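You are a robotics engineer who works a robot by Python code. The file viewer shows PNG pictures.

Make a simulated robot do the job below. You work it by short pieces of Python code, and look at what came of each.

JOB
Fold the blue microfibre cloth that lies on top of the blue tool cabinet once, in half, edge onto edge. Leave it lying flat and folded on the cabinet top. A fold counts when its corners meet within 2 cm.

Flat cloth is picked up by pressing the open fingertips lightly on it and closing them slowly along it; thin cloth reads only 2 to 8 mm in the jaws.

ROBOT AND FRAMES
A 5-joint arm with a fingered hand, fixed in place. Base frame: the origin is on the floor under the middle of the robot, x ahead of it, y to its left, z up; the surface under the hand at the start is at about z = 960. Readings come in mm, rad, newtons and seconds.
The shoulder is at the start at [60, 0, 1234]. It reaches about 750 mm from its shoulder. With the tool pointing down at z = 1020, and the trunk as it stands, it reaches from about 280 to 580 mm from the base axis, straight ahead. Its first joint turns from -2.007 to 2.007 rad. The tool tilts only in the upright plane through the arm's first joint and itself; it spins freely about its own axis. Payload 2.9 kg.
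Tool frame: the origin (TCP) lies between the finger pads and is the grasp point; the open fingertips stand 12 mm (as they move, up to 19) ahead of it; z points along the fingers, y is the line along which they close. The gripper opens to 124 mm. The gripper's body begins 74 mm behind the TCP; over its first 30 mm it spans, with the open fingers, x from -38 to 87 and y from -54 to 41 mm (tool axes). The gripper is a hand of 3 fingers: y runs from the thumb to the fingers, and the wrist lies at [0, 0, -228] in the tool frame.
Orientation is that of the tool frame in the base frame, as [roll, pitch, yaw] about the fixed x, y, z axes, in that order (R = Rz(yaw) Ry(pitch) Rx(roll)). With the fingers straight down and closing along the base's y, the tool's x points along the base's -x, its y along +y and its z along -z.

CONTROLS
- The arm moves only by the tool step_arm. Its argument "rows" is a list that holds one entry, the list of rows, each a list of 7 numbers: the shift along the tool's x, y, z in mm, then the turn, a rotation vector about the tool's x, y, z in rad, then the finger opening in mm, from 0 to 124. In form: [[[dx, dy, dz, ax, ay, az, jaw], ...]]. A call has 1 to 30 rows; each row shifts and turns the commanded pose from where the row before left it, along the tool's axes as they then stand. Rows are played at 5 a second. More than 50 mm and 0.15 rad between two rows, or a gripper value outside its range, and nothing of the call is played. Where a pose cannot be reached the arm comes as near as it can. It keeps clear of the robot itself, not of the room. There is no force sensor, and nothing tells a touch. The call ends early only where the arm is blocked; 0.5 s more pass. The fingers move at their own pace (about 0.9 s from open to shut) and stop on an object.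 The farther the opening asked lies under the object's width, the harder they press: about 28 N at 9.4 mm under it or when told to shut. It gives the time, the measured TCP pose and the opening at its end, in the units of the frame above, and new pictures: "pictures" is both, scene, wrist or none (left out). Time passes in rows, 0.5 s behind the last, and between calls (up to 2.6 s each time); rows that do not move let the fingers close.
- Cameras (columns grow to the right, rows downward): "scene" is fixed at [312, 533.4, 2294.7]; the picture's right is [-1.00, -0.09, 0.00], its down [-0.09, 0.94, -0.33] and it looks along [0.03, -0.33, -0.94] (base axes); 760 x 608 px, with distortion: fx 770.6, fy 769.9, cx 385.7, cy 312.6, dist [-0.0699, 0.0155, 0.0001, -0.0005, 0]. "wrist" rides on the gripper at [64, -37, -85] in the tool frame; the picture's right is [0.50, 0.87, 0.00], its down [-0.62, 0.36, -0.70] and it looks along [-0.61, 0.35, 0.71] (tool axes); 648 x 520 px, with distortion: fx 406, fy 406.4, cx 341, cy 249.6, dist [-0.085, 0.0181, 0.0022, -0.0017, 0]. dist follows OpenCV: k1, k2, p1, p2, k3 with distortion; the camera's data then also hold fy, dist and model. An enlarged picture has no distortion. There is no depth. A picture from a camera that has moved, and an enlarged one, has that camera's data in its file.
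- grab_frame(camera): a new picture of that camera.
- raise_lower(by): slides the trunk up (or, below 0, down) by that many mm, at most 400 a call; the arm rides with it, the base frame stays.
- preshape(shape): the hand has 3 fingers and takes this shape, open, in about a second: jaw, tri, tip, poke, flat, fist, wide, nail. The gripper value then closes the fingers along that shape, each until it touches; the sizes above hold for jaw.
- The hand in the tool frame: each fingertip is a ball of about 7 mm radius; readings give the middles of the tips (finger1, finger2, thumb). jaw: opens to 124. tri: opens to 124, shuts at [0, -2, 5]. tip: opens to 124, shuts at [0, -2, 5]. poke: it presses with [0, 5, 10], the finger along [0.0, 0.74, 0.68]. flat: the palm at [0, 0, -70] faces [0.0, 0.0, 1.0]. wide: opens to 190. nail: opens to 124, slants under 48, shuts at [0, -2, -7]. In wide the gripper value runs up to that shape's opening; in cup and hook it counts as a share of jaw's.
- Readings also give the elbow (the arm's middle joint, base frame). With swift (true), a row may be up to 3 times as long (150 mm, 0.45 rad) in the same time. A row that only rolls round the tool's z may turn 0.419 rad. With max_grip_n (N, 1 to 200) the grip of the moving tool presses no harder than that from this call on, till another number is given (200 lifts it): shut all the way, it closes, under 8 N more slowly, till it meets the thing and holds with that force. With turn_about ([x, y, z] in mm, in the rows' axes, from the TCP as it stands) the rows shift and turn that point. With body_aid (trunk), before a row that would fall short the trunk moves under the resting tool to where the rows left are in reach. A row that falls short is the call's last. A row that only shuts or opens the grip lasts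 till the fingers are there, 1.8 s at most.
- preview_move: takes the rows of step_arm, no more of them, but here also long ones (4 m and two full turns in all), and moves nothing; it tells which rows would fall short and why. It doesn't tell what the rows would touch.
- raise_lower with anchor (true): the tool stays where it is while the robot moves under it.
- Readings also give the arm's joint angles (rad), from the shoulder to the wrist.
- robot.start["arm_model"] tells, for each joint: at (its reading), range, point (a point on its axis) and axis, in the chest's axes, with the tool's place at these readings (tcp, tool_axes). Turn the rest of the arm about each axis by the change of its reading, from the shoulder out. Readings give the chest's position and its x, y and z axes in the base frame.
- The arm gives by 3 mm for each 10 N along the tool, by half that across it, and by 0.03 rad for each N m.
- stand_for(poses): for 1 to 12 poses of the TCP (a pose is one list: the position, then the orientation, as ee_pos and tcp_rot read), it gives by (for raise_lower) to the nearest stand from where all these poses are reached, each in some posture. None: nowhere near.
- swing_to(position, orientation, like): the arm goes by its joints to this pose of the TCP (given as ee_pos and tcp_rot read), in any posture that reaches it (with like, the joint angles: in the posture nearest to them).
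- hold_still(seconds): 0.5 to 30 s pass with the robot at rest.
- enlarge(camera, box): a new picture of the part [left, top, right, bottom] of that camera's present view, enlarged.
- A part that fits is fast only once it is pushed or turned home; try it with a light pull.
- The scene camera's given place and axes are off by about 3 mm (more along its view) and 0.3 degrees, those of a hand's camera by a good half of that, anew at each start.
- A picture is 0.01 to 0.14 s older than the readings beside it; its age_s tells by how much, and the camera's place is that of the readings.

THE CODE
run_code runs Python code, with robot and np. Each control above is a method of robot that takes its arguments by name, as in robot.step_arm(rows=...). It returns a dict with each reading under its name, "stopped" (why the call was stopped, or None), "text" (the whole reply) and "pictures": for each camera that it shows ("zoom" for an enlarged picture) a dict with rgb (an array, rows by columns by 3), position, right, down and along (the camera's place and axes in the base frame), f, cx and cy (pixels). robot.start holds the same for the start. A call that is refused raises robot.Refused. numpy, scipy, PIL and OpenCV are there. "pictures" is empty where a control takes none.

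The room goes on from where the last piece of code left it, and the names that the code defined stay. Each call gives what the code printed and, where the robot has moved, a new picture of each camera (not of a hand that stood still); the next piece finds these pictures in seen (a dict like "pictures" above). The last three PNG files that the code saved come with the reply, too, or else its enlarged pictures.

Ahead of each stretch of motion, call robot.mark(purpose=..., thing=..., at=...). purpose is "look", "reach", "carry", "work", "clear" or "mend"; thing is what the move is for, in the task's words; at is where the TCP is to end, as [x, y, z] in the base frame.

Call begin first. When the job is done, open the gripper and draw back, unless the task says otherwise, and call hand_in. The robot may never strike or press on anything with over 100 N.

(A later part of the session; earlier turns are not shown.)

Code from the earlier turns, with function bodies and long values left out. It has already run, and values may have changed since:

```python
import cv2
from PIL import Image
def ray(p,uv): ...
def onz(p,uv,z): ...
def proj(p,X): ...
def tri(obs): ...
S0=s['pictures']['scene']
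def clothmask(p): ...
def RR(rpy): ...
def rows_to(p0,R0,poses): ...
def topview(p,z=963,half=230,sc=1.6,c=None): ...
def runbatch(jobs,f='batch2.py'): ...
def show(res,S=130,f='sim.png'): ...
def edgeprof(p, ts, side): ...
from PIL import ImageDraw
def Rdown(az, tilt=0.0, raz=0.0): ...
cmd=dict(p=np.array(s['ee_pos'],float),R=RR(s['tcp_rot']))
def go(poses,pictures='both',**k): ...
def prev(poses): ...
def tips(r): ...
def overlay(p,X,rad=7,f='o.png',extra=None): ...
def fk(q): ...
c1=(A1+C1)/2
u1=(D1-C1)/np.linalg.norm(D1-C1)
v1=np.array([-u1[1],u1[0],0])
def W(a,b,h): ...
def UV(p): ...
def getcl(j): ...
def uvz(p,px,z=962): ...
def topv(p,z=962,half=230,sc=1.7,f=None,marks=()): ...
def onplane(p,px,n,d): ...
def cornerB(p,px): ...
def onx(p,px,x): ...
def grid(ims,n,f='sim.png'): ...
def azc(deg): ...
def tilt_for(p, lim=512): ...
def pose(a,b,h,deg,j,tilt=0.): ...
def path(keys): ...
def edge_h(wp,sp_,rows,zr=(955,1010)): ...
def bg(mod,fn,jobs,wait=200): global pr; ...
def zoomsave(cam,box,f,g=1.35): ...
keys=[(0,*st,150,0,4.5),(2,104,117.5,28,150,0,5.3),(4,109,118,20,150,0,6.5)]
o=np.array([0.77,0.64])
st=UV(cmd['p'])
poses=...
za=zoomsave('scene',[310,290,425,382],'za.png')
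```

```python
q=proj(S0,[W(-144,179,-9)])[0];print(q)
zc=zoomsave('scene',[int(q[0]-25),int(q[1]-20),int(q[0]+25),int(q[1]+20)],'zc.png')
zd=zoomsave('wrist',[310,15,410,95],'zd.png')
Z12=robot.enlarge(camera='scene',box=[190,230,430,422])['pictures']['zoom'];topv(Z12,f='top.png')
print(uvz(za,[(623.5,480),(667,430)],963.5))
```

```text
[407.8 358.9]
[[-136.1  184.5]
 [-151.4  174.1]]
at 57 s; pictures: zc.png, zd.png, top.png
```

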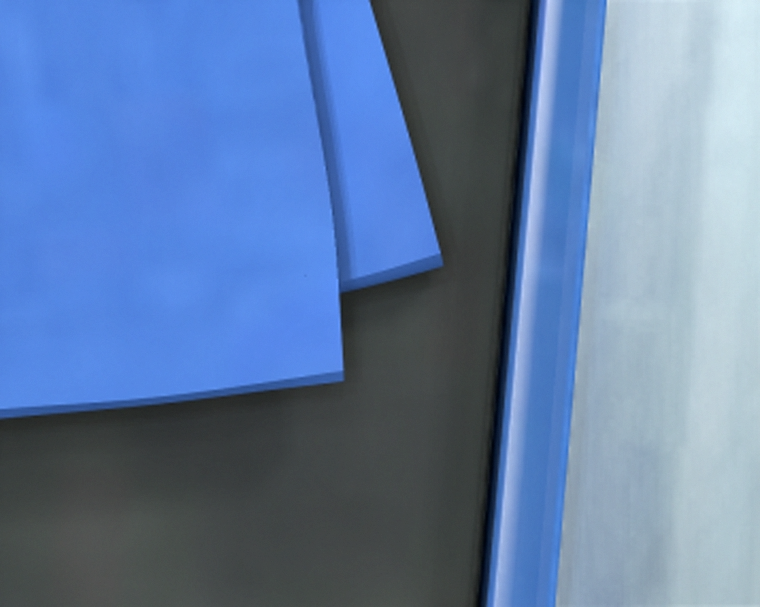

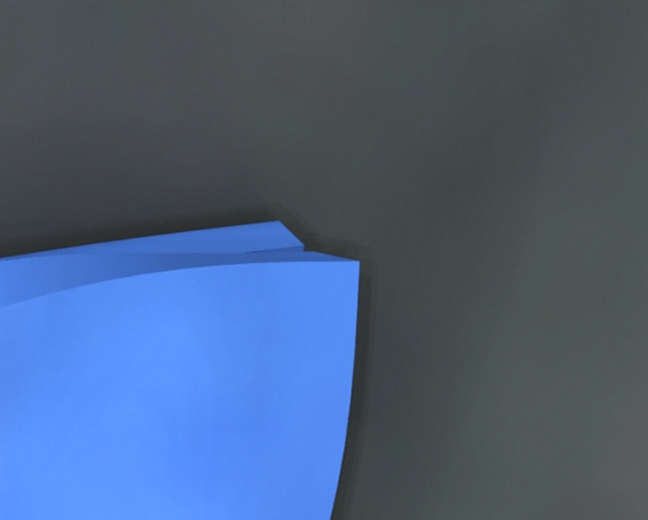

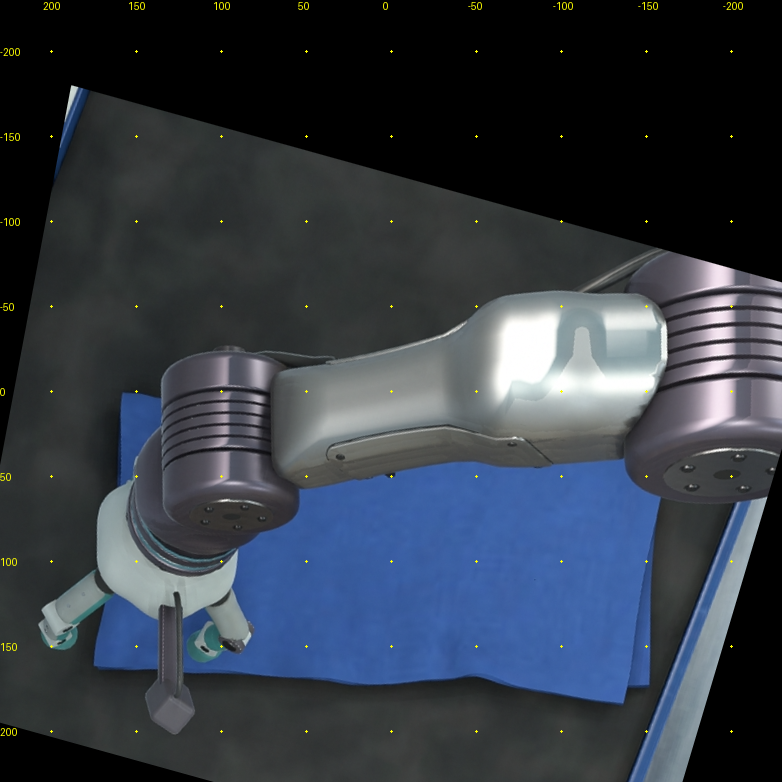

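```python
st=UV(cmd['p']);Pp=np.array([-125,179.5]);Gp=Pp+30*np.array([0.707,0.707])
keys=[(0,*st,150,74,17.6),(2,st[0]-20,st[1]+5,63,147,71,13.5),(6,20,175,58,128,58,1.5),(10,-85,197,38,108,47,0),(12,*Gp,22,105,46,0)]
poses=path(keys);R_=np.array(rows_to(cmd['p'],cmd['R'],poses)[0]);print(np.linalg.norm(R_[:,:3],axis=1).max(),np.linalg.norm(R_[:,3:6],axis=1).max())
js=[70,66,62,58,54,50,46,46,46,46,46,46];poses=[(p_,R__,float(j_)) for (p_,R__,_),j_ in zip(poses,js)]
pv=robot.preview_move(rows=rows_to(cmd['p'],cmd['R'],poses));print(pv['text'])
if 'every row is in reach' in pv['text']:
    robot.mark(purpose='reach',thing='upper near corner of the blue microfibre cloth',at=[float(x) for x in W(*Gp,0)])
    r21=go(poses)
    zw=zoomsave('wrist',[220,130,460,322],'w.png')
    print([UV(t) for t in tips(r21)],UV(fk(r21['joint angles'])))
```

```text
31.383151892161326 0.1131365375234281
every row is in reach
fingertips at the last pose, as now bent (base frame): [[382.0, 184.0, 990.0], [321.0, 140.0, 990.0], [313.0, 215.0, 990.0]]
time_s: 59.7
ee_pos: [339.2, 178.8, 997.1]
tcp_rot: [3.14, -0.002, 0.624]
gripper_width: 44.7
shape: jaw
fingertips: [[24.8, 13.8, 5.4], [-25.7, 15.0, 5.4], [0.3, -29.1, 5.8]]
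joint angles: [-0.564, 0.744, 0.0, 2.065, 0.0, 0.33, 1.51]
elbow: [247.3, 115.6, 1427.8]
joints allow a turn about the tool's z of: [1.396, -4.363]
trunk travel left (down, up): [-775.0, 215.0]
chest position: [0.2, 2.0, 1233.2]
chest axes: [[1.0, 0.0, -0.0005], [0.0, 1.0, -0.002], [0.0005, 0.002, 1.0]]
stopped None cmd [338.3 181.3 994. ] diff [ 0.9 -2.5  3.1]
[array([-76.3, 191.1,  19.8]), array([-124.9,  176.9,   19.7]), array([-111. ,  226.2,   19.3])] [-105.9  196.2   24.2]
at 60 s; pictures: scene, wrist, w.png
```

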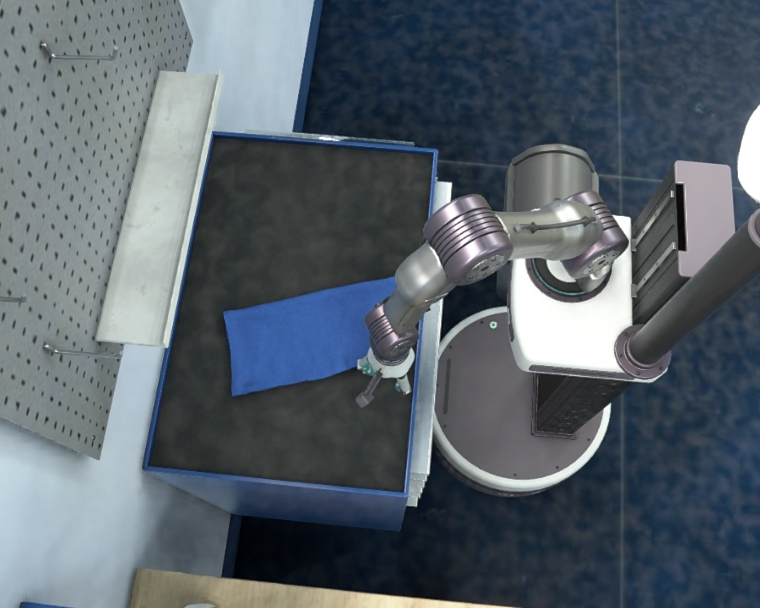

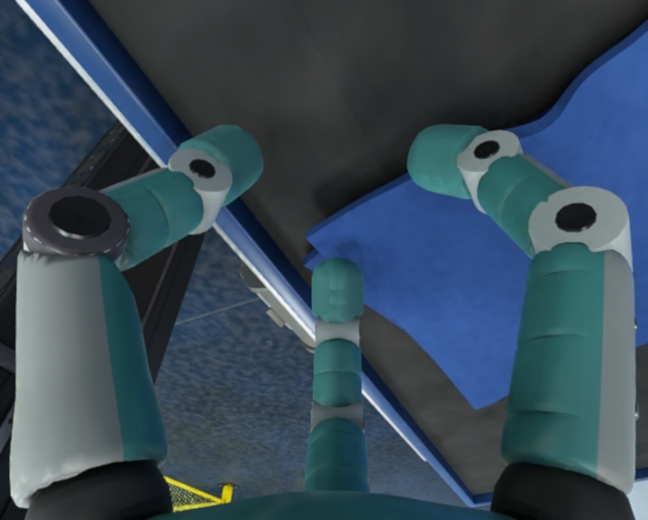

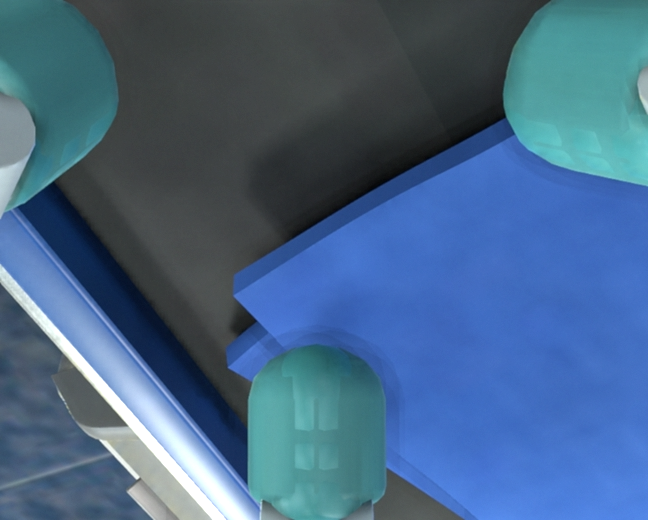

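```python
for nm,a,b in (('Btop',(234,295),(343,371)),('Bbot',(234,276),(344,381)),('Ctop',(227,367),(439,254)),('Cbot',(227,348),(443,267))):
    X,e=tri([(zw,a),(zc,b)]);print(nm,UV(X),X,np.round(e,1))
for z in(960,963,966):print(z,uvz(zw,[(234,295),(227,367),(400,197),(510,136)],z).tolist())
print(UV(zw['position']),UV(np.array(r21['ee_pos'])+RR(r21['tcp_rot'])@[64,-37,-85]))
```

```text
Btop [-135.7  185.5   -2.6] [313.9 155.8 969.4] [0.1 0.1]
Bbot [-135.9  185.7   -6.7] [313.7 155.8 965.3] [0.1 0.1]
Ctop [-151.2  173.6   -6.7] [303.7 139.1 965.3] [0.1 0.1]
Cbot [-151.6  173.9  -11.1] [303.2 139.2 960.9] [0.3 0.3]
960 [[-142.645077064787, 179.97545056422405], [-155.62323957789334, 170.03012449403008], [-111.74424781723152, 175.86759904062734], [-94.24140687953441, 172.98468967583736]]
963 [[-140.42737611096982, 181.70098306561667], [-153.08666485225532, 172.00001390132422], [-110.28578099726091, 177.69406155488474], [-93.21298529144826, 174.88198534402085]]
966 [[-138.20967515715265, 183.4265155670093], [-150.5500901266173, 173.96990330861843], [-108.8273141772903, 179.52052406914214], [-92.18456370336206, 176.77928101220428]]
[-52.4 250.2 110.1] [-51.7 250.3 110.2]
at 60 s; pictures: none, as the robot has not moved
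```

```python
G1=Gp+[0,4.3]
poses=[pose(*(Gp+[0,a]),h,105,46) for a,h in ((1.5,17),(3.5,10),(4.3,5),(4.3,2),(4.3,0.7),(4.3,0.7))]
poses+=[pose(*(G1+np.array([-1,-0.25])*a),0.7,105,46) for a in (1.5,3.5,6,8)]
robot.mark(purpose='work',thing='line up the near corners of the folded blue microfibre cloth',at=[float(x) for x in W(*(G1+[-14,-3.5]),0.7)])
r22=go(poses)
zw=zoomsave('wrist',[230,170,470,362],'w.png')
print([UV(t) for t in tips(r22)],UV(fk(r22['joint angles'])))
```

```text
time_s: 62.0
ee_pos: [329.9, 178.4, 975.2]
tcp_rot: [3.14, 0.0, 0.626]
gripper_width: 45.0
shape: jaw
fingertips: [[24.8, 13.8, 5.4], [-24.9, 14.0, 3.6], [0.9, -30.0, 5.3]]
joint angles: [-0.578, 0.803, 0.0, 2.093, 0.0, 0.246, 1.522]
elbow: [254.9, 127.2, 1415.5]
joints allow a turn about the tool's z of: [1.396, -4.538]
trunk travel left (down, up): [-775.0, 215.0]
chest position: [0.2, 2.0, 1233.2]
chest axes: [[1.0, 0.0, -0.0005], [0.0, 1.0, -0.002], [0.0005, 0.002, 1.0]]
stopped None cmd [330.  180.6 972.7] diff [-0.1 -2.2  2.5]
[array([-85.2, 194. ,  -2.2]), array([-133.1,  181. ,   -0.4]), array([-119.6,  230.2,   -2.1])] [-114.4  199.1    2.4]
at 62 s; pictures: scene, wrist, w.png
```

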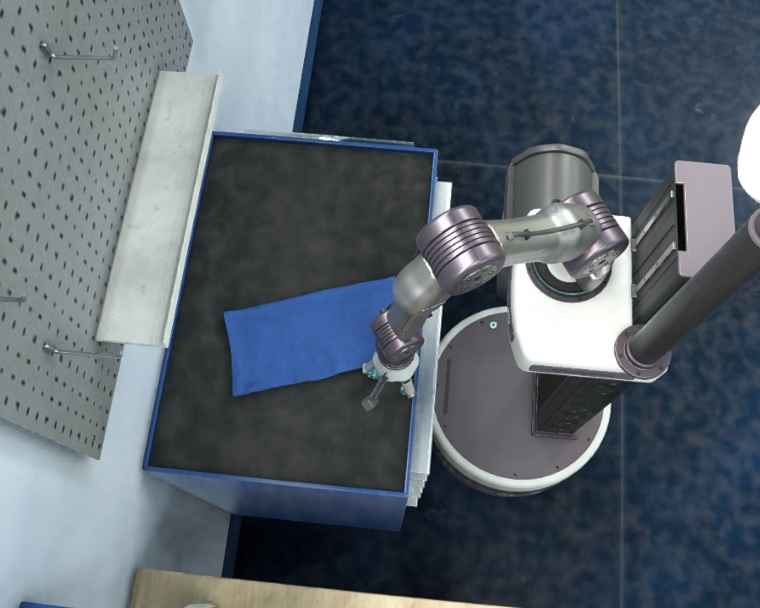

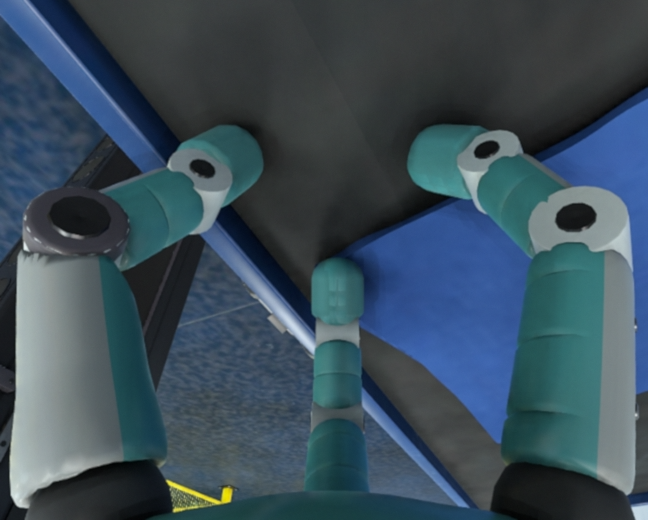

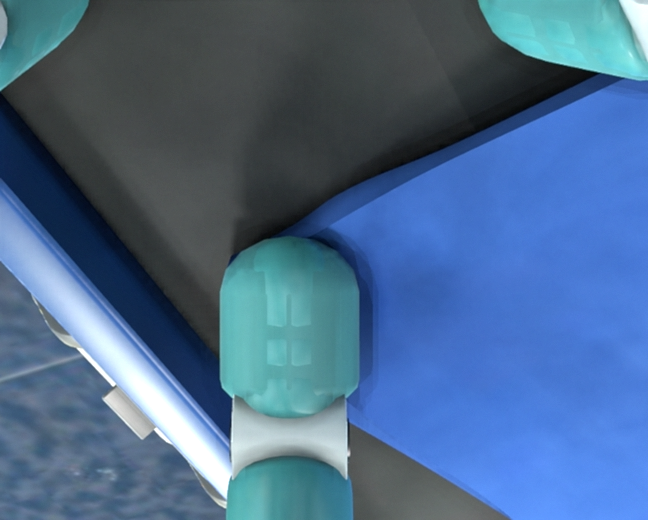

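```python
def loc(p,z,box=(-185,-35,60,215),sc=4.2,gain=1.6):
    gu=np.arange(box[1],box[0],-1/sc);gv=np.arange(box[2],box[3],1/sc);UU,VV=np.meshgrid(gu,gv)
    X=c1+UU[...,None]*u1+VV[...,None]*v1;X[...,2]=z
    uv=proj(p,X.reshape(-1,3)).reshape(len(gv),len(gu),2).astype(np.float32)
    im=Image.fromarray(np.clip(cv2.remap(p['rgb'],uv[...,0],uv[...,1],cv2.INTER_CUBIC)*gain,0,255).astype(np.uint8));dr=ImageDraw.Draw(im)
    for a in range(-180,-39,10):
        dr.text(((box[1]-a)*sc-10,0),str(a),fill='yellow')
        for b in range(60,215,10):
            dr.point([((box[1]-a)*sc+i,(b-box[2])*sc+j) for i in(0,1) for j in (0,1)],fill='yellow');dr.text((0,(b-box[2])*sc-5),str(b),fill='yellow')
    return np.array(im)
za2=robot.enlarge(camera='wrist',box=[290,150,560,430])['pictures']['zoom']
Image.fromarray(np.hstack([loc(r21['pictures']['wrist'],967),loc(za2,967)])).save('cmp.png')
zs=zoomsave('scene',[300,270,430,390],'zs.png')
```

```text
at 62 s; pictures: cmp.png, zs.png
```

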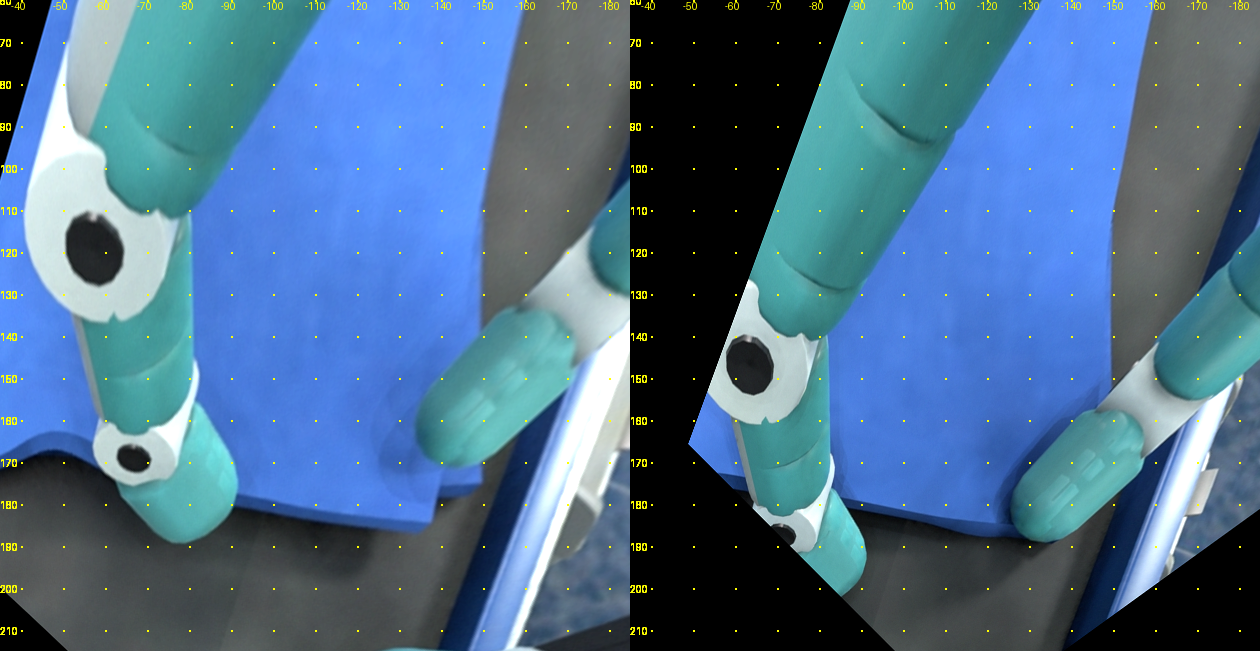

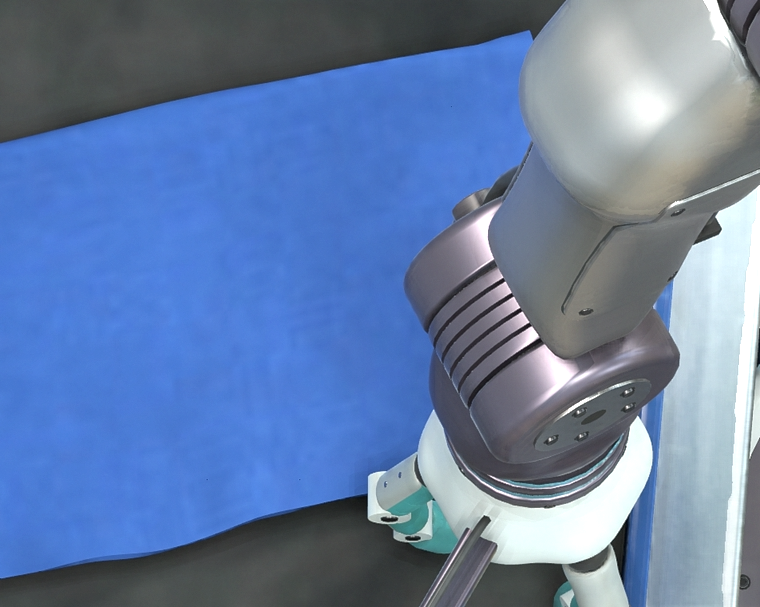

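```python
W22=r22['pictures']['wrist']
print('rim inner top',onz(za2,[(60,280),(150,400)],969.5),tips(r22))
st=UV(cmd['p']);dd_=np.array([-6.5,-4.5])
poses=[pose(*(st[:2]+dd_*a),0.7,105,46) for a in (0.2,0.47,0.75,1,1)]
poses+=[pose(*(st[:2]+dd_+o_),h,105,46) for o_,h in (((0,0),4),((0,0),11),((1,1),21),((4,4),31),((6,7),36))]
r23=go(poses)
zw=zoomsave('wrist',[220,100,460,292],'w.png')
```

```text
rim inner top [[294.1 148.7 969.5]
 [290.4  97.8 969.5]] [[358.1 181.7 969.8]
 [317.9 152.5 971.6]
 [313.1 203.2 969.9]]
time_s: 65.0
ee_pos: [328.2, 180.9, 1008.3]
tcp_rot: [3.14, 0.0, 0.626]
gripper_width: 44.5
shape: jaw
fingertips: [[24.8, 14.8, 4.4], [-26.2, 14.5, 4.8], [0.9, -30.0, 5.3]]
joint angles: [-0.585, 0.693, 0.0, 2.096, 0.0, 0.351, 1.529]
elbow: [237.4, 119.7, 1438.3]
joints allow a turn about the tool's z of: [1.396, -4.538]
trunk travel left (down, up): [-775.0, 215.0]
chest position: [0.1, 2.0, 1233.2]
chest axes: [[1.0, 0.0, -0.0004], [0.0, 1.0, -0.002], [0.0004, 0.002, 1.0]]
stopped None cmd [ 328.7  182.8 1008. ] diff [-0.5 -1.9  0.3]
at 65 s; pictures: scene, wrist, w.png
```

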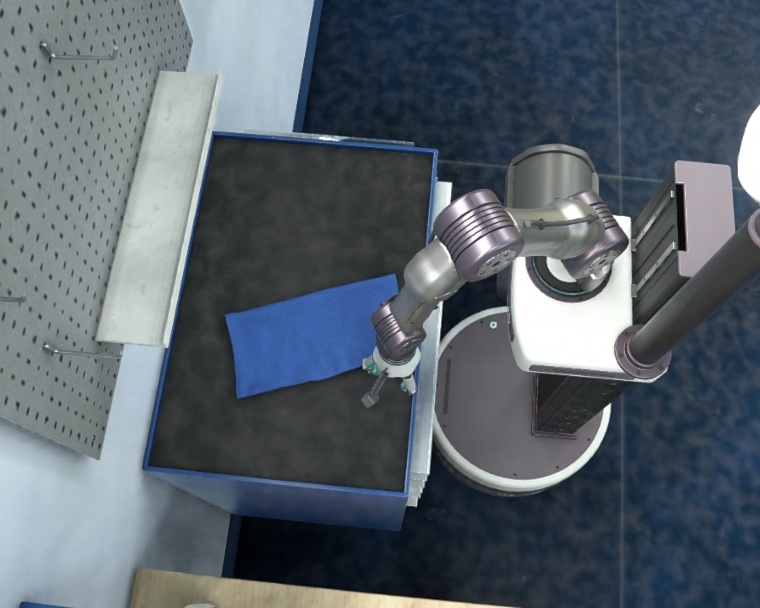

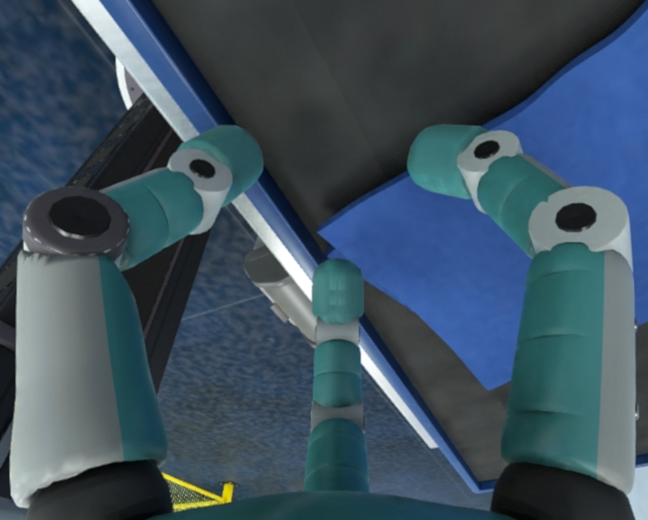

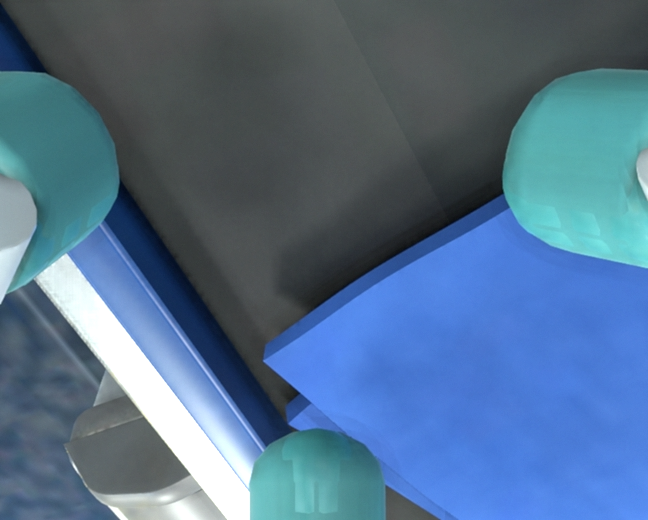

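```python
Bt=onz(zw,[(263.5,360)],969.4)[0];Ct=onz(zw,[(287,424)],965.3)[0];print(UV(Bt),UV(Ct),Bt,Ct,np.linalg.norm((Bt-Ct)[:2]))
print(UV(onz(zw,[(266,343)],965.3)[0]),UV(onz(zw,[(286,406)],961)[0]))
za3=robot.enlarge(camera='wrist',box=[290,130,560,410])['pictures']['zoom']
Image.fromarray(np.hstack([loc(r21['pictures']['wrist'],967),loc(za3,967)])).save('cmp.png')
Z13=robot.enlarge(camera='scene',box=[190,230,430,422])['pictures']['zoom'];topv(Z13,f='top.png')
```

```text
[-148.5  182.5   -2.6] [-159.5  167.1   -6.7] [303.  148.4 969.4] [298.3 130.  965.3] 18.95447915894094
[-148.4  182.3   -6.7] [-159.6  167.3  -11. ]
at 65 s; pictures: cmp.png, top.png
```

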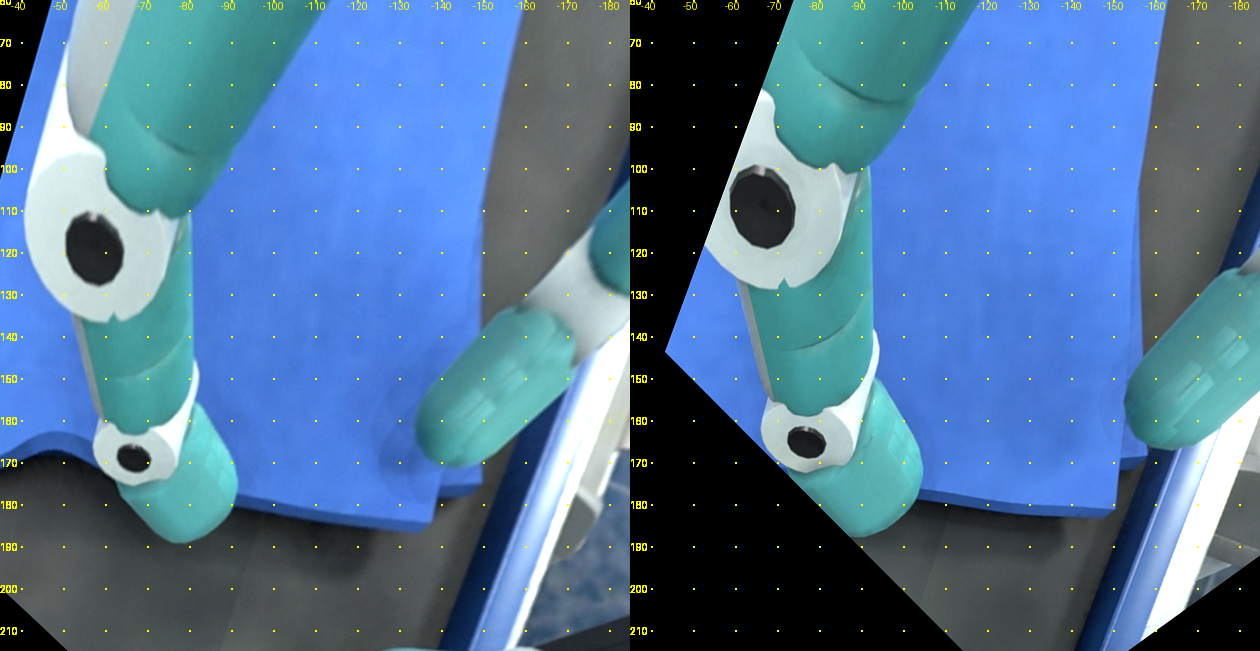

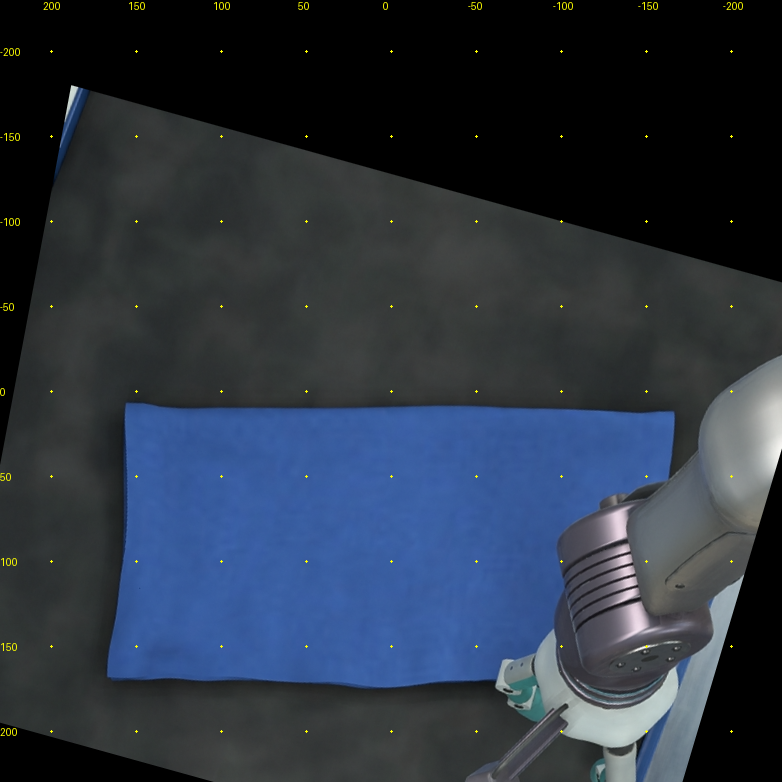

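```python
st=UV(cmd['p']);Gc=np.array([-159.,45.])
keys=[(0,*st,105,46,0),(2,st[0]-5,st[1]-22,40,98,46,0),(5,-140,105,37,77,55,0),(8,-157,52,24,62,55,0),(9,*Gc,20,60,55,0)]
poses=path(keys);poses=[(p_,R__,float(j_)) for (p_,R__,_),j_ in zip(poses,[46,46,50,55,55,55,55,55,55])]
R_=np.array(rows_to(cmd['p'],cmd['R'],poses)[0]);print(np.linalg.norm(R_[:,:3],axis=1).max(),np.linalg.norm(R_[:,3:6],axis=1).max())
pv=robot.preview_move(rows=rows_to(cmd['p'],cmd['R'],poses));print(pv['text'])
if 'every row is in reach' in pv['text']:
    robot.mark(purpose='mend',thing='shorten the top layer at the near end of the fold of the blue microfibre cloth',at=[float(x) for x in W(*Gc,4)])
    r24=go(poses)
    print([UV(t) for t in tips(r24)],UV(fk(r24['joint angles'])))
    zc1=zoomsave('scene',[383,335,433,375],'zc.png')
    zw=zoomsave('wrist',[180,60,520,332],'w.png')
```

```text
31.02321768982808 0.13614130268374436
every row is in reach
fingertips at the last pose, as now bent (base frame): [[365.0, -4.0, 988.0], [314.0, 4.0, 988.0], [347.0, 44.0, 988.0]]
time_s: 67.1
ee_pos: [342.1, 14.8, 993.7]
tcp_rot: [3.14, 0.0, -0.156]
gripper_width: 53.8
shape: jaw
fingertips: [[29.4, 16.4, 4.9], [-28.8, 16.8, 5.1], [-0.7, -33.4, 5.0]]
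joint angles: [-0.051, 0.691, 0.0, 2.288, 0.0, 0.164, 1.778]
elbow: [273.3, 13.7, 1438.9]
joints allow a turn about the tool's z of: [1.222, -4.712]
trunk travel left (down, up): [-775.0, 215.0]
chest position: [0.5, 1.4, 1234.0]
chest axes: [[1.0, 0.0, -0.0007], [0.0, 1.0, -0.001], [0.0007, 0.001, 1.0]]
stopped None cmd [342.3  16.2 992. ] diff [-0.2 -1.4  1.7]
[array([-142.3,   14.9,   16.8]), array([-193. ,   43.5,   16.6]), array([-143.6,   73.1,   16.6])] [-160.5   44.3   20.8]
at 67 s; pictures: scene, wrist, zc.png, w.png
```

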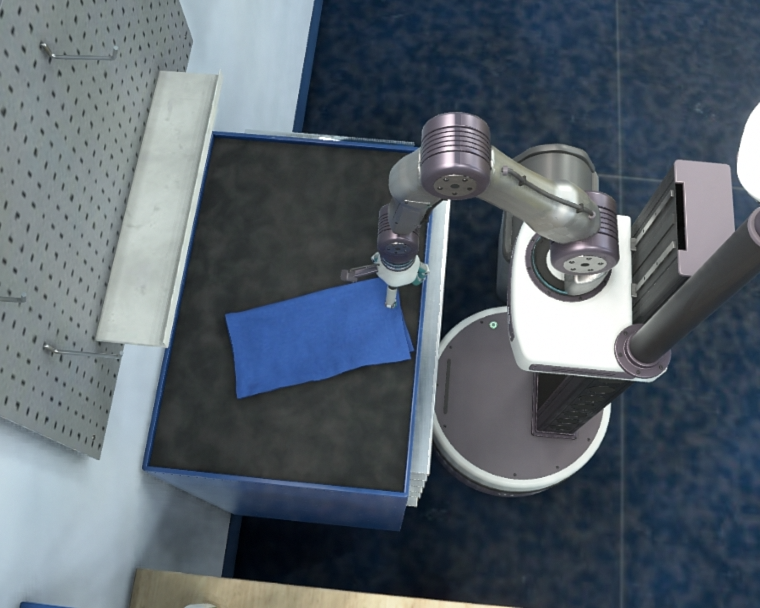

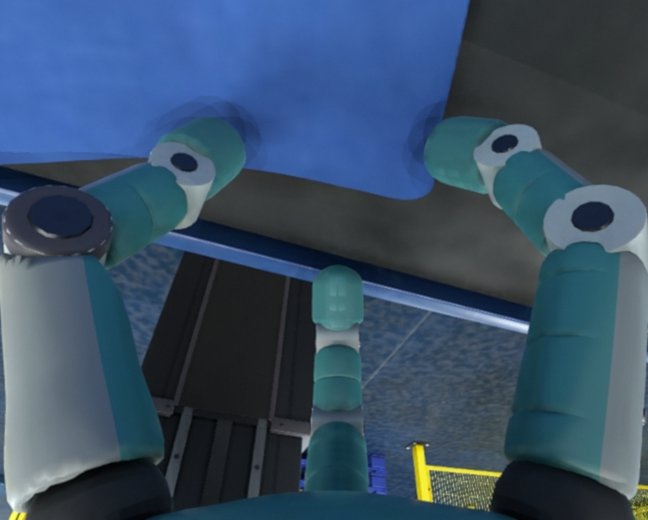

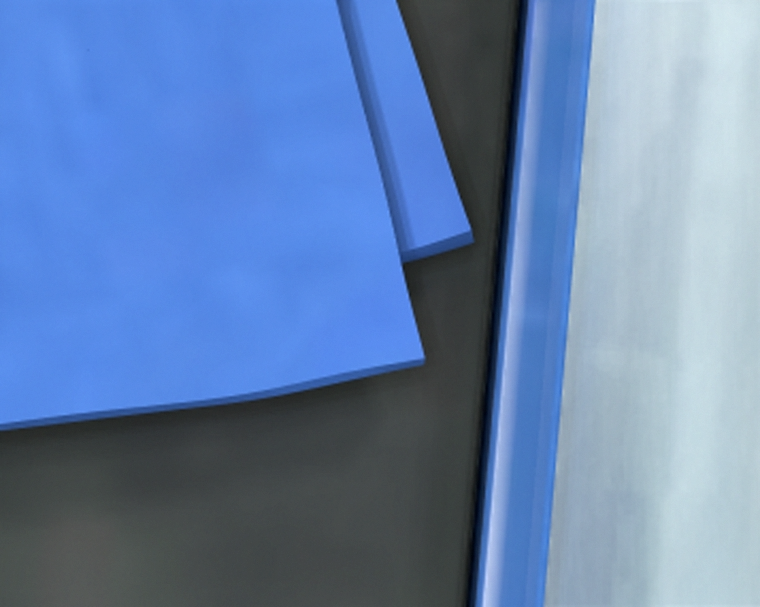

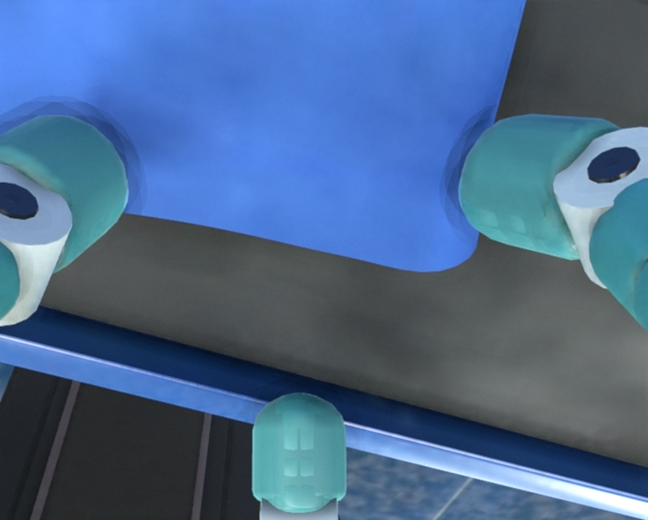

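```python
def gap(p,b,c,zb=969.4,zc_=965.3):
    Bt=onz(p,[b],zb)[0];Ct=onz(p,[c],zc_)[0];print('B',UV(Bt),'C',UV(Ct),'d',UV(Bt)-UV(Ct),'plan %.1f'%np.linalg.norm((Bt-Ct)[:2]))
gap(zc1,(424,358),(471,231));gap(zc,(343,371),(439,254))
for z in (965,968,971):print(z,uvz(zw,[(525,2),(497,115),(477,245)],z).tolist())
for z in (969,973,977):print(z,uvz(zw,[(430,271),(350,257),(240,232),(130,214)],z).tolist())
print(uvz(Z13,[proj(Z13,W(-166,12,-10))[0]],968))
Image.fromarray(loc(r24['pictures']['wrist'],969.4,box=(-215,-85,-15,135))).save('cmp.png')
```

```text
B [-148.8  181.7   -2.6] C [-159.1  167.    -6.7] d [10.3 14.8  4.1] plan 18.0
B [-135.8  185.7   -2.6] C [-151.2  173.7   -6.7] d [15.4 12.   4.1] plan 19.5
965 [[-124.23819636109748, 13.175622873512143], [-141.46343681725858, 14.057985833973623], [-166.76424309966353, 13.104518533342798]]
968 [[-123.22571595949694, 14.017263277059612], [-139.99526222369607, 14.876283302059129], [-164.6267350065665, 13.948040004090503]]
971 [[-122.21323555789634, 14.858903680607053], [-138.52708763013362, 15.694580770144658], [-162.48922691346954, 14.791561474838213]]
969 [[-169.71505732305295, 21.88744047840237], [-166.60653057912418, 36.68324771110842], [-161.28081213930344, 56.19308806129548], [-157.64384268875432, 74.86399172439518]]
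973 [[-166.6529505536761, 22.732127485685876], [-163.6580810947173, 36.98695456363118], [-158.52708727792472, 55.78345523008196], [-155.02309660070466, 73.77169331134986]]
977 [[-163.5908437842993, 23.576814492969376], [-160.70963161031045, 37.29066141615396], [-155.77336241654606, 55.37382239886847], [-152.40235051265506, 72.67939489830458]]
[[-165.3   14.4]]
at 67 s; pictures: cmp.png
```

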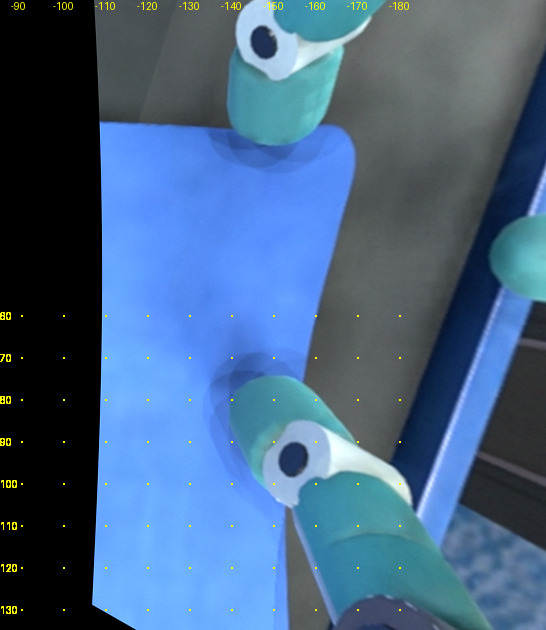

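```python
G2_=np.array([-159.,40.3]);dS=np.array([0.5,-0.866])
poses=[pose(-159,b,h,60,55) for b,h in ((43,17),(41,12),(40.3,7.5),(40.3,5),(40.3,4.3),(40.3,4.3))]
poses+=[pose(*(G2_+dS*(55-j)/2),4.3,60,j) for j in (51.7,48.4,45.1)]
r25=go(poses,max_grip_n=6)
print([UV(t) for t in tips(r25)],UV(fk(r25['joint angles'])))
zc2=zoomsave('scene',[383,335,433,375],'zc.png')
zw=zoomsave('wrist',[180,60,520,332],'w.png')
```

```text
time_s: 69.3
ee_pos: [347.0, 8.3, 978.4]
tcp_rot: [3.14, 0.0, -0.154]
gripper_width: 38.6
shape: jaw
fingertips: [[19.5, 11.3, 2.7], [-17.9, 9.9, 3.1], [-0.1, -23.9, 4.2]]
joint angles: [-0.023, 0.754, 0.0, 2.255, 0.0, 0.133, 1.749]
elbow: [283.8, 7.9, 1425.2]
joints allow a turn about the tool's z of: [1.222, -4.712]
trunk travel left (down, up): [-775.0, 215.0]
chest position: [0.3, 1.6, 1234.0]
chest axes: [[1.0, 0.0, -0.0006], [0.0, 1.0, -0.0012], [0.0006, 0.0012, 1.0]]
stopped None cmd [347.8   8.7 976.3] diff [-0.8 -0.4  2.1]
[array([-146. ,   16.5,    3.7]), array([-177.8,   36.2,    3.3]), array([-145.6,   56.8,    2.2])] [-157.2   34.8    5. ]
at 69 s; pictures: scene, wrist, zc.png, w.png
```

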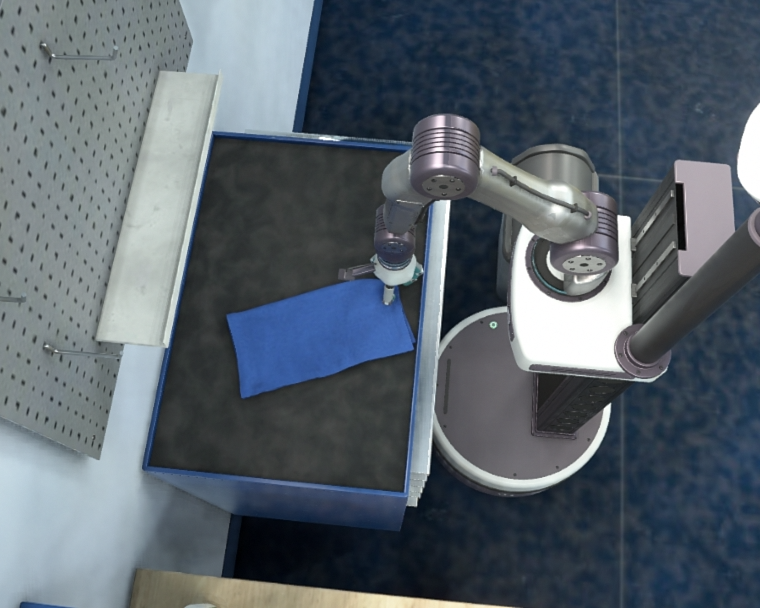

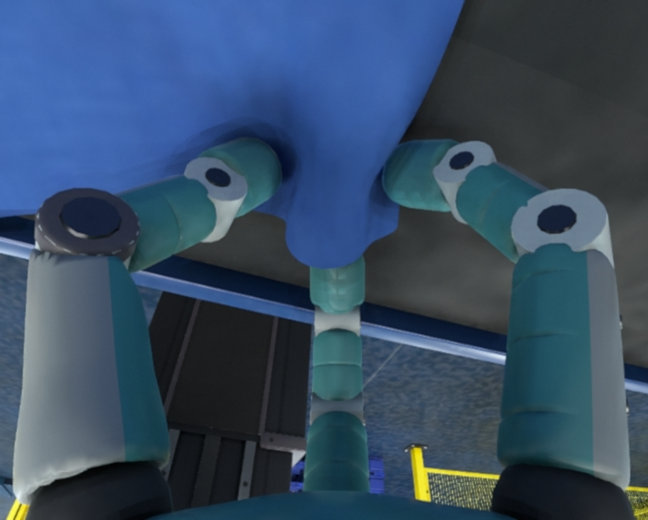

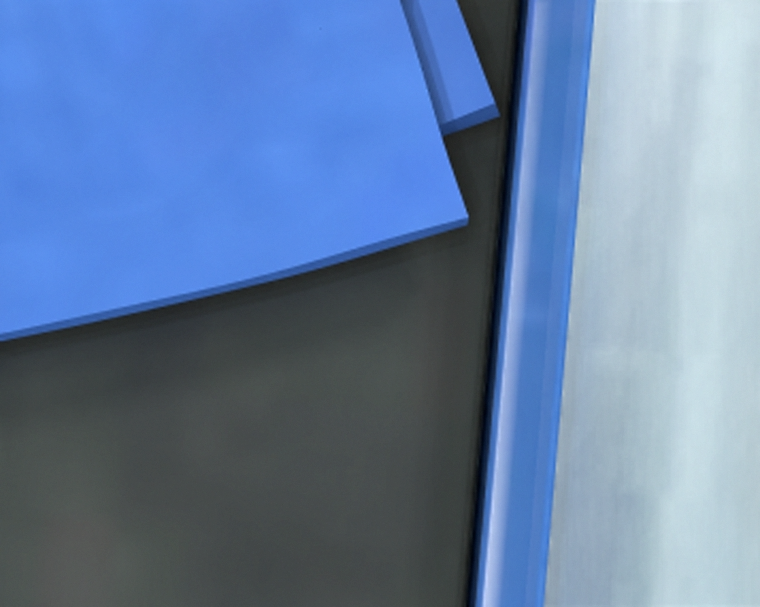

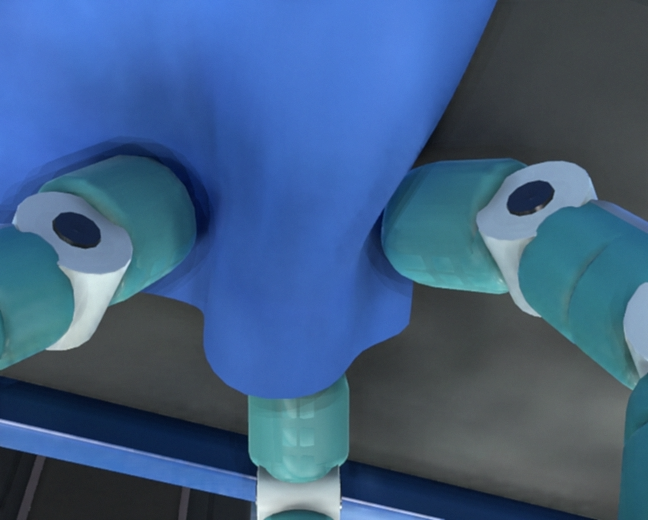

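```python
gap(zc2,(467,213),(495,104))
zc3=zoomsave('scene',[383,330,433,370],'zc.png')
zw=zoomsave('wrist',[180,60,520,332],'w.png')
zs=zoomsave('scene',[335,260,435,340],'zs.png')
```

```text
B [-158.7  165.8   -2.6] C [-166.3  152.5   -6.7] d [ 7.5 13.4  4.1] plan 15.3
at 69 s; pictures: zc.png, w.png, zs.png
```

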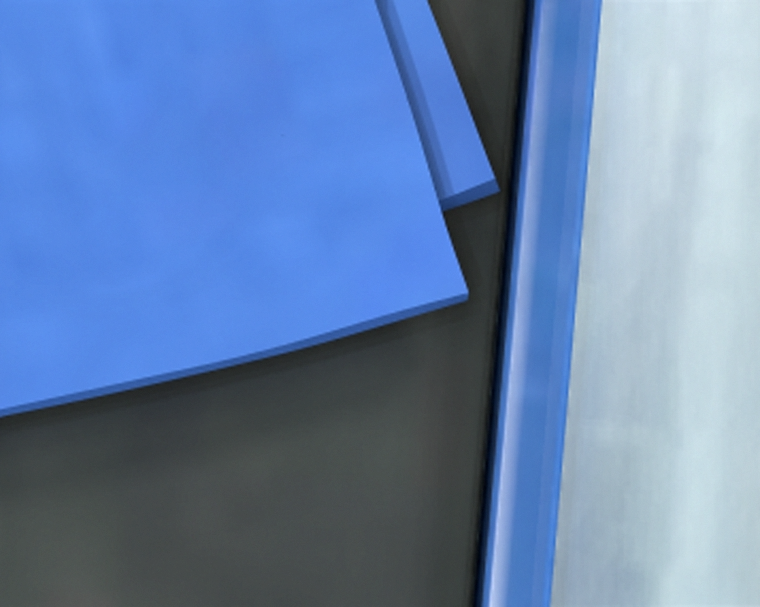

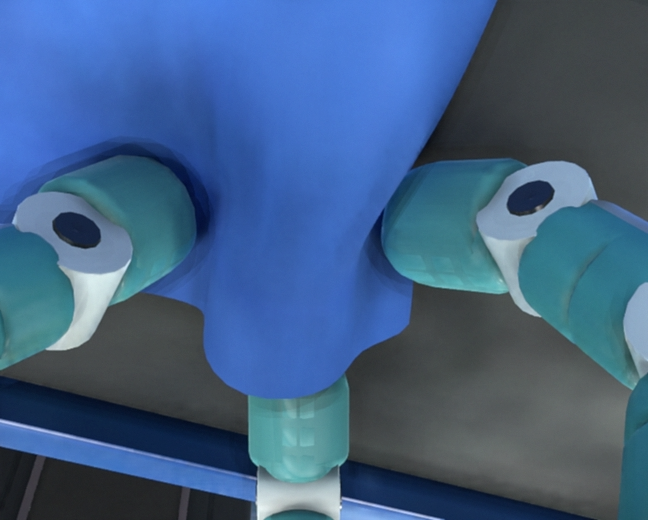

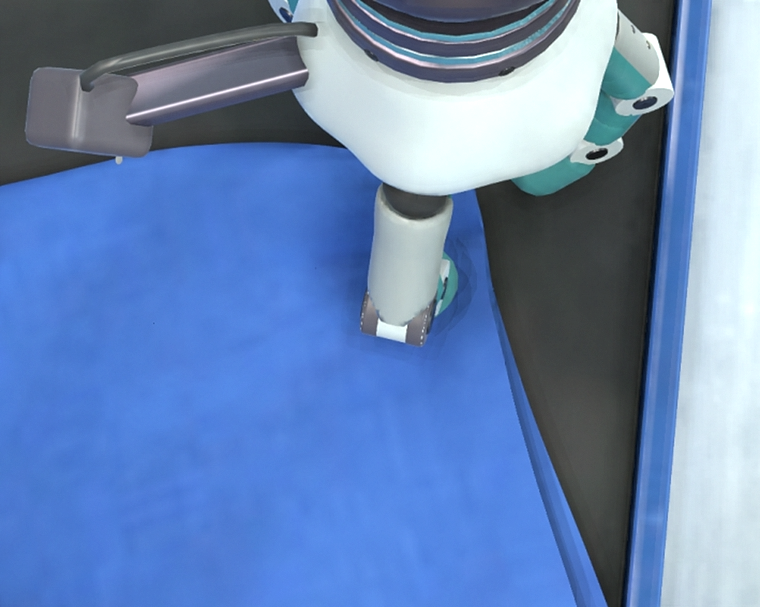

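```python
st=UV(cmd['p']);dT=np.array([-0.5,-0.866])
poses=[pose(*(st[:2]+dT*a),4.3,60,j) for a,j in ((2.5,45.1),(6,48.5),(9,52),(11.5,55.5),(13,59),(13.5,59))]
e_=st[:2]+dT*13.5
poses+=[pose(*e_,h,60,59) for h in (7,13,23,35,43)]
r26=go(poses)
zc4=zoomsave('scene',[383,330,433,370],'zc.png')
Z14=robot.enlarge(camera='scene',box=[190,230,430,422])['pictures']['zoom'];topv(Z14,f='top.png')
```

```text
time_s: 71.9
ee_pos: [346.2, -7.5, 1016.8]
tcp_rot: [3.14, -0.002, -0.154]
gripper_width: 58.1
shape: jaw
fingertips: [[31.4, 18.3, 4.9], [-31.6, 17.1, 4.3], [0.0, -37.3, 6.7]]
joint angles: [0.026, 0.613, 0.0, 2.274, 0.0, 0.253, 1.7]
elbow: [252.5, -6.6, 1454.5]
joints allow a turn about the tool's z of: [1.222, -4.712]
trunk travel left (down, up): [-775.0, 215.0]
chest position: [0.1, 1.5, 1234.0]
chest axes: [[1.0, 0.0, -0.0004], [0.0, 1.0, -0.0011], [0.0004, 0.0011, 1.0]]
stopped None cmd [ 345.6   -4.7 1015. ] diff [ 0.6 -2.8  1.8]
at 72 s; pictures: scene, wrist, zc.png, top.png
```

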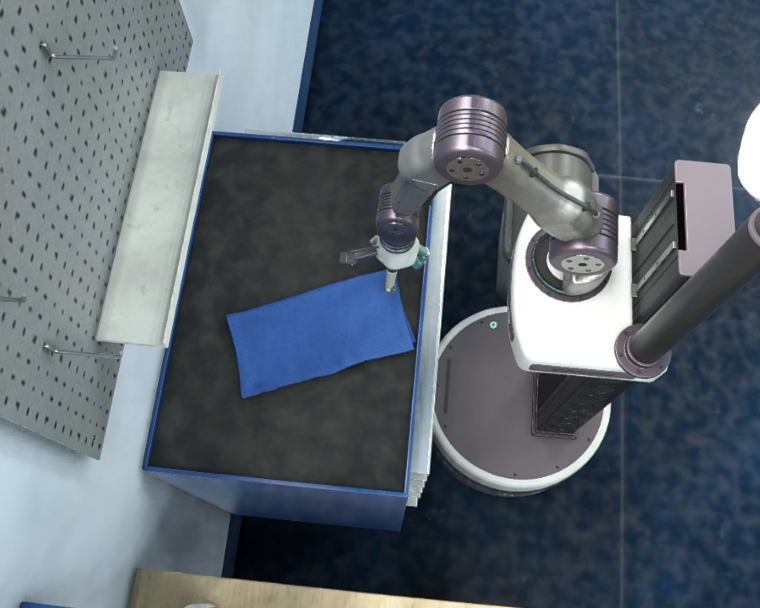

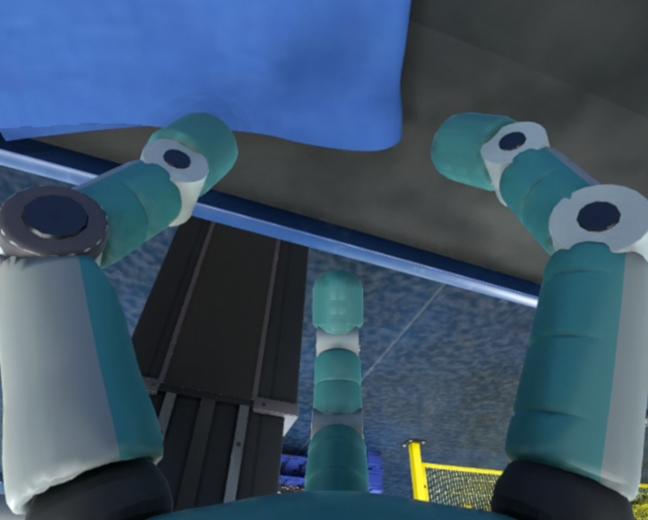

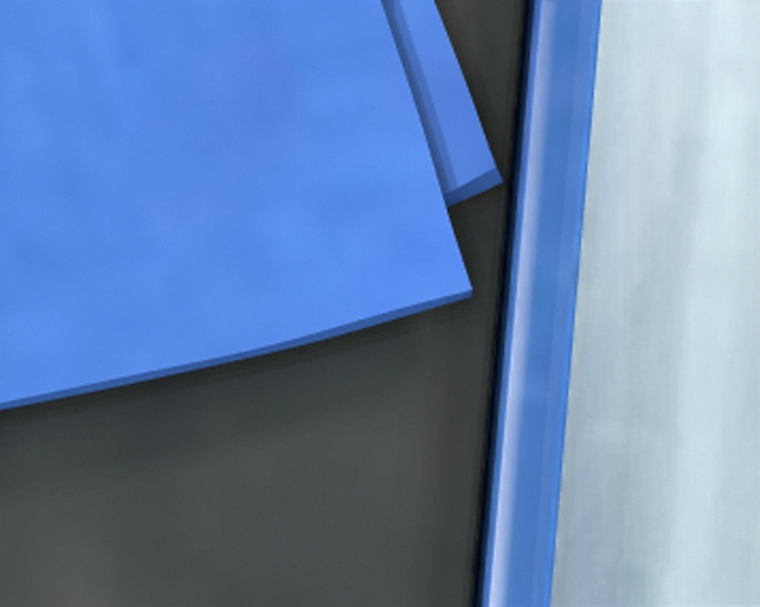

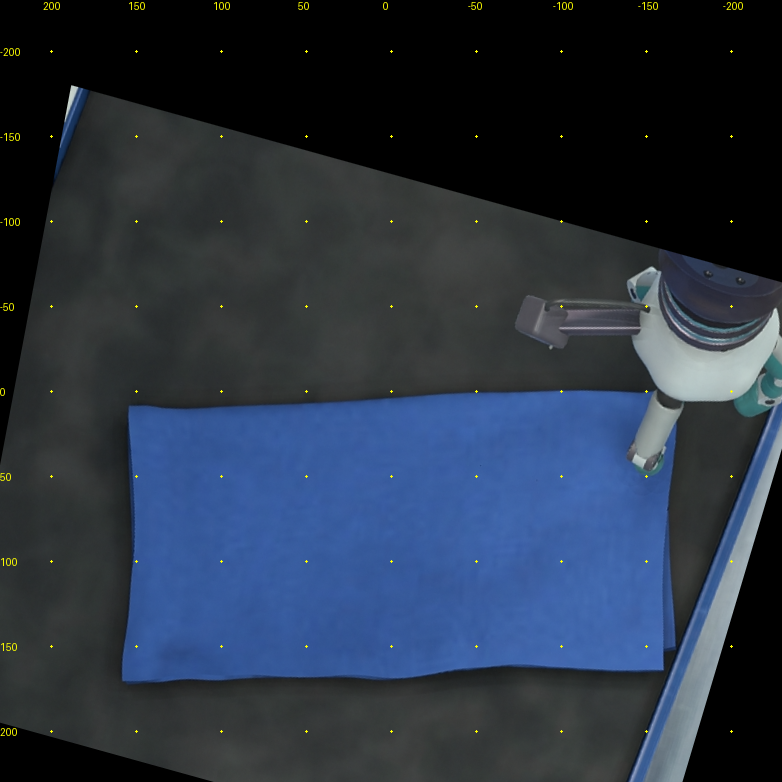

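```python
gap(zc4,(471,289),(496,168))
zd=zoomsave('scene',[220,372,270,412],'zd.png')
zw=zoomsave('wrist',[200,0,480,224],'w.png')
zs=zoomsave('scene',[340,250,430,322],'zs.png')
for z in (969,973,977,981):print(z,uvz(zw,[(390,345)],z).tolist())
```

```text
B [-159.2  166.    -2.6] C [-166.8  151.1   -6.7] d [ 7.6 14.9  4.1] plan 16.7
969 [[-165.43513350910936, 13.624957690108358]]
973 [[-163.12108691448495, 13.96725534057419]]
977 [[-160.8070403198605, 14.309552991040057]]
981 [[-158.49299372523603, 14.65185064150589]]
at 72 s; pictures: zd.png, w.png, zs.png
```

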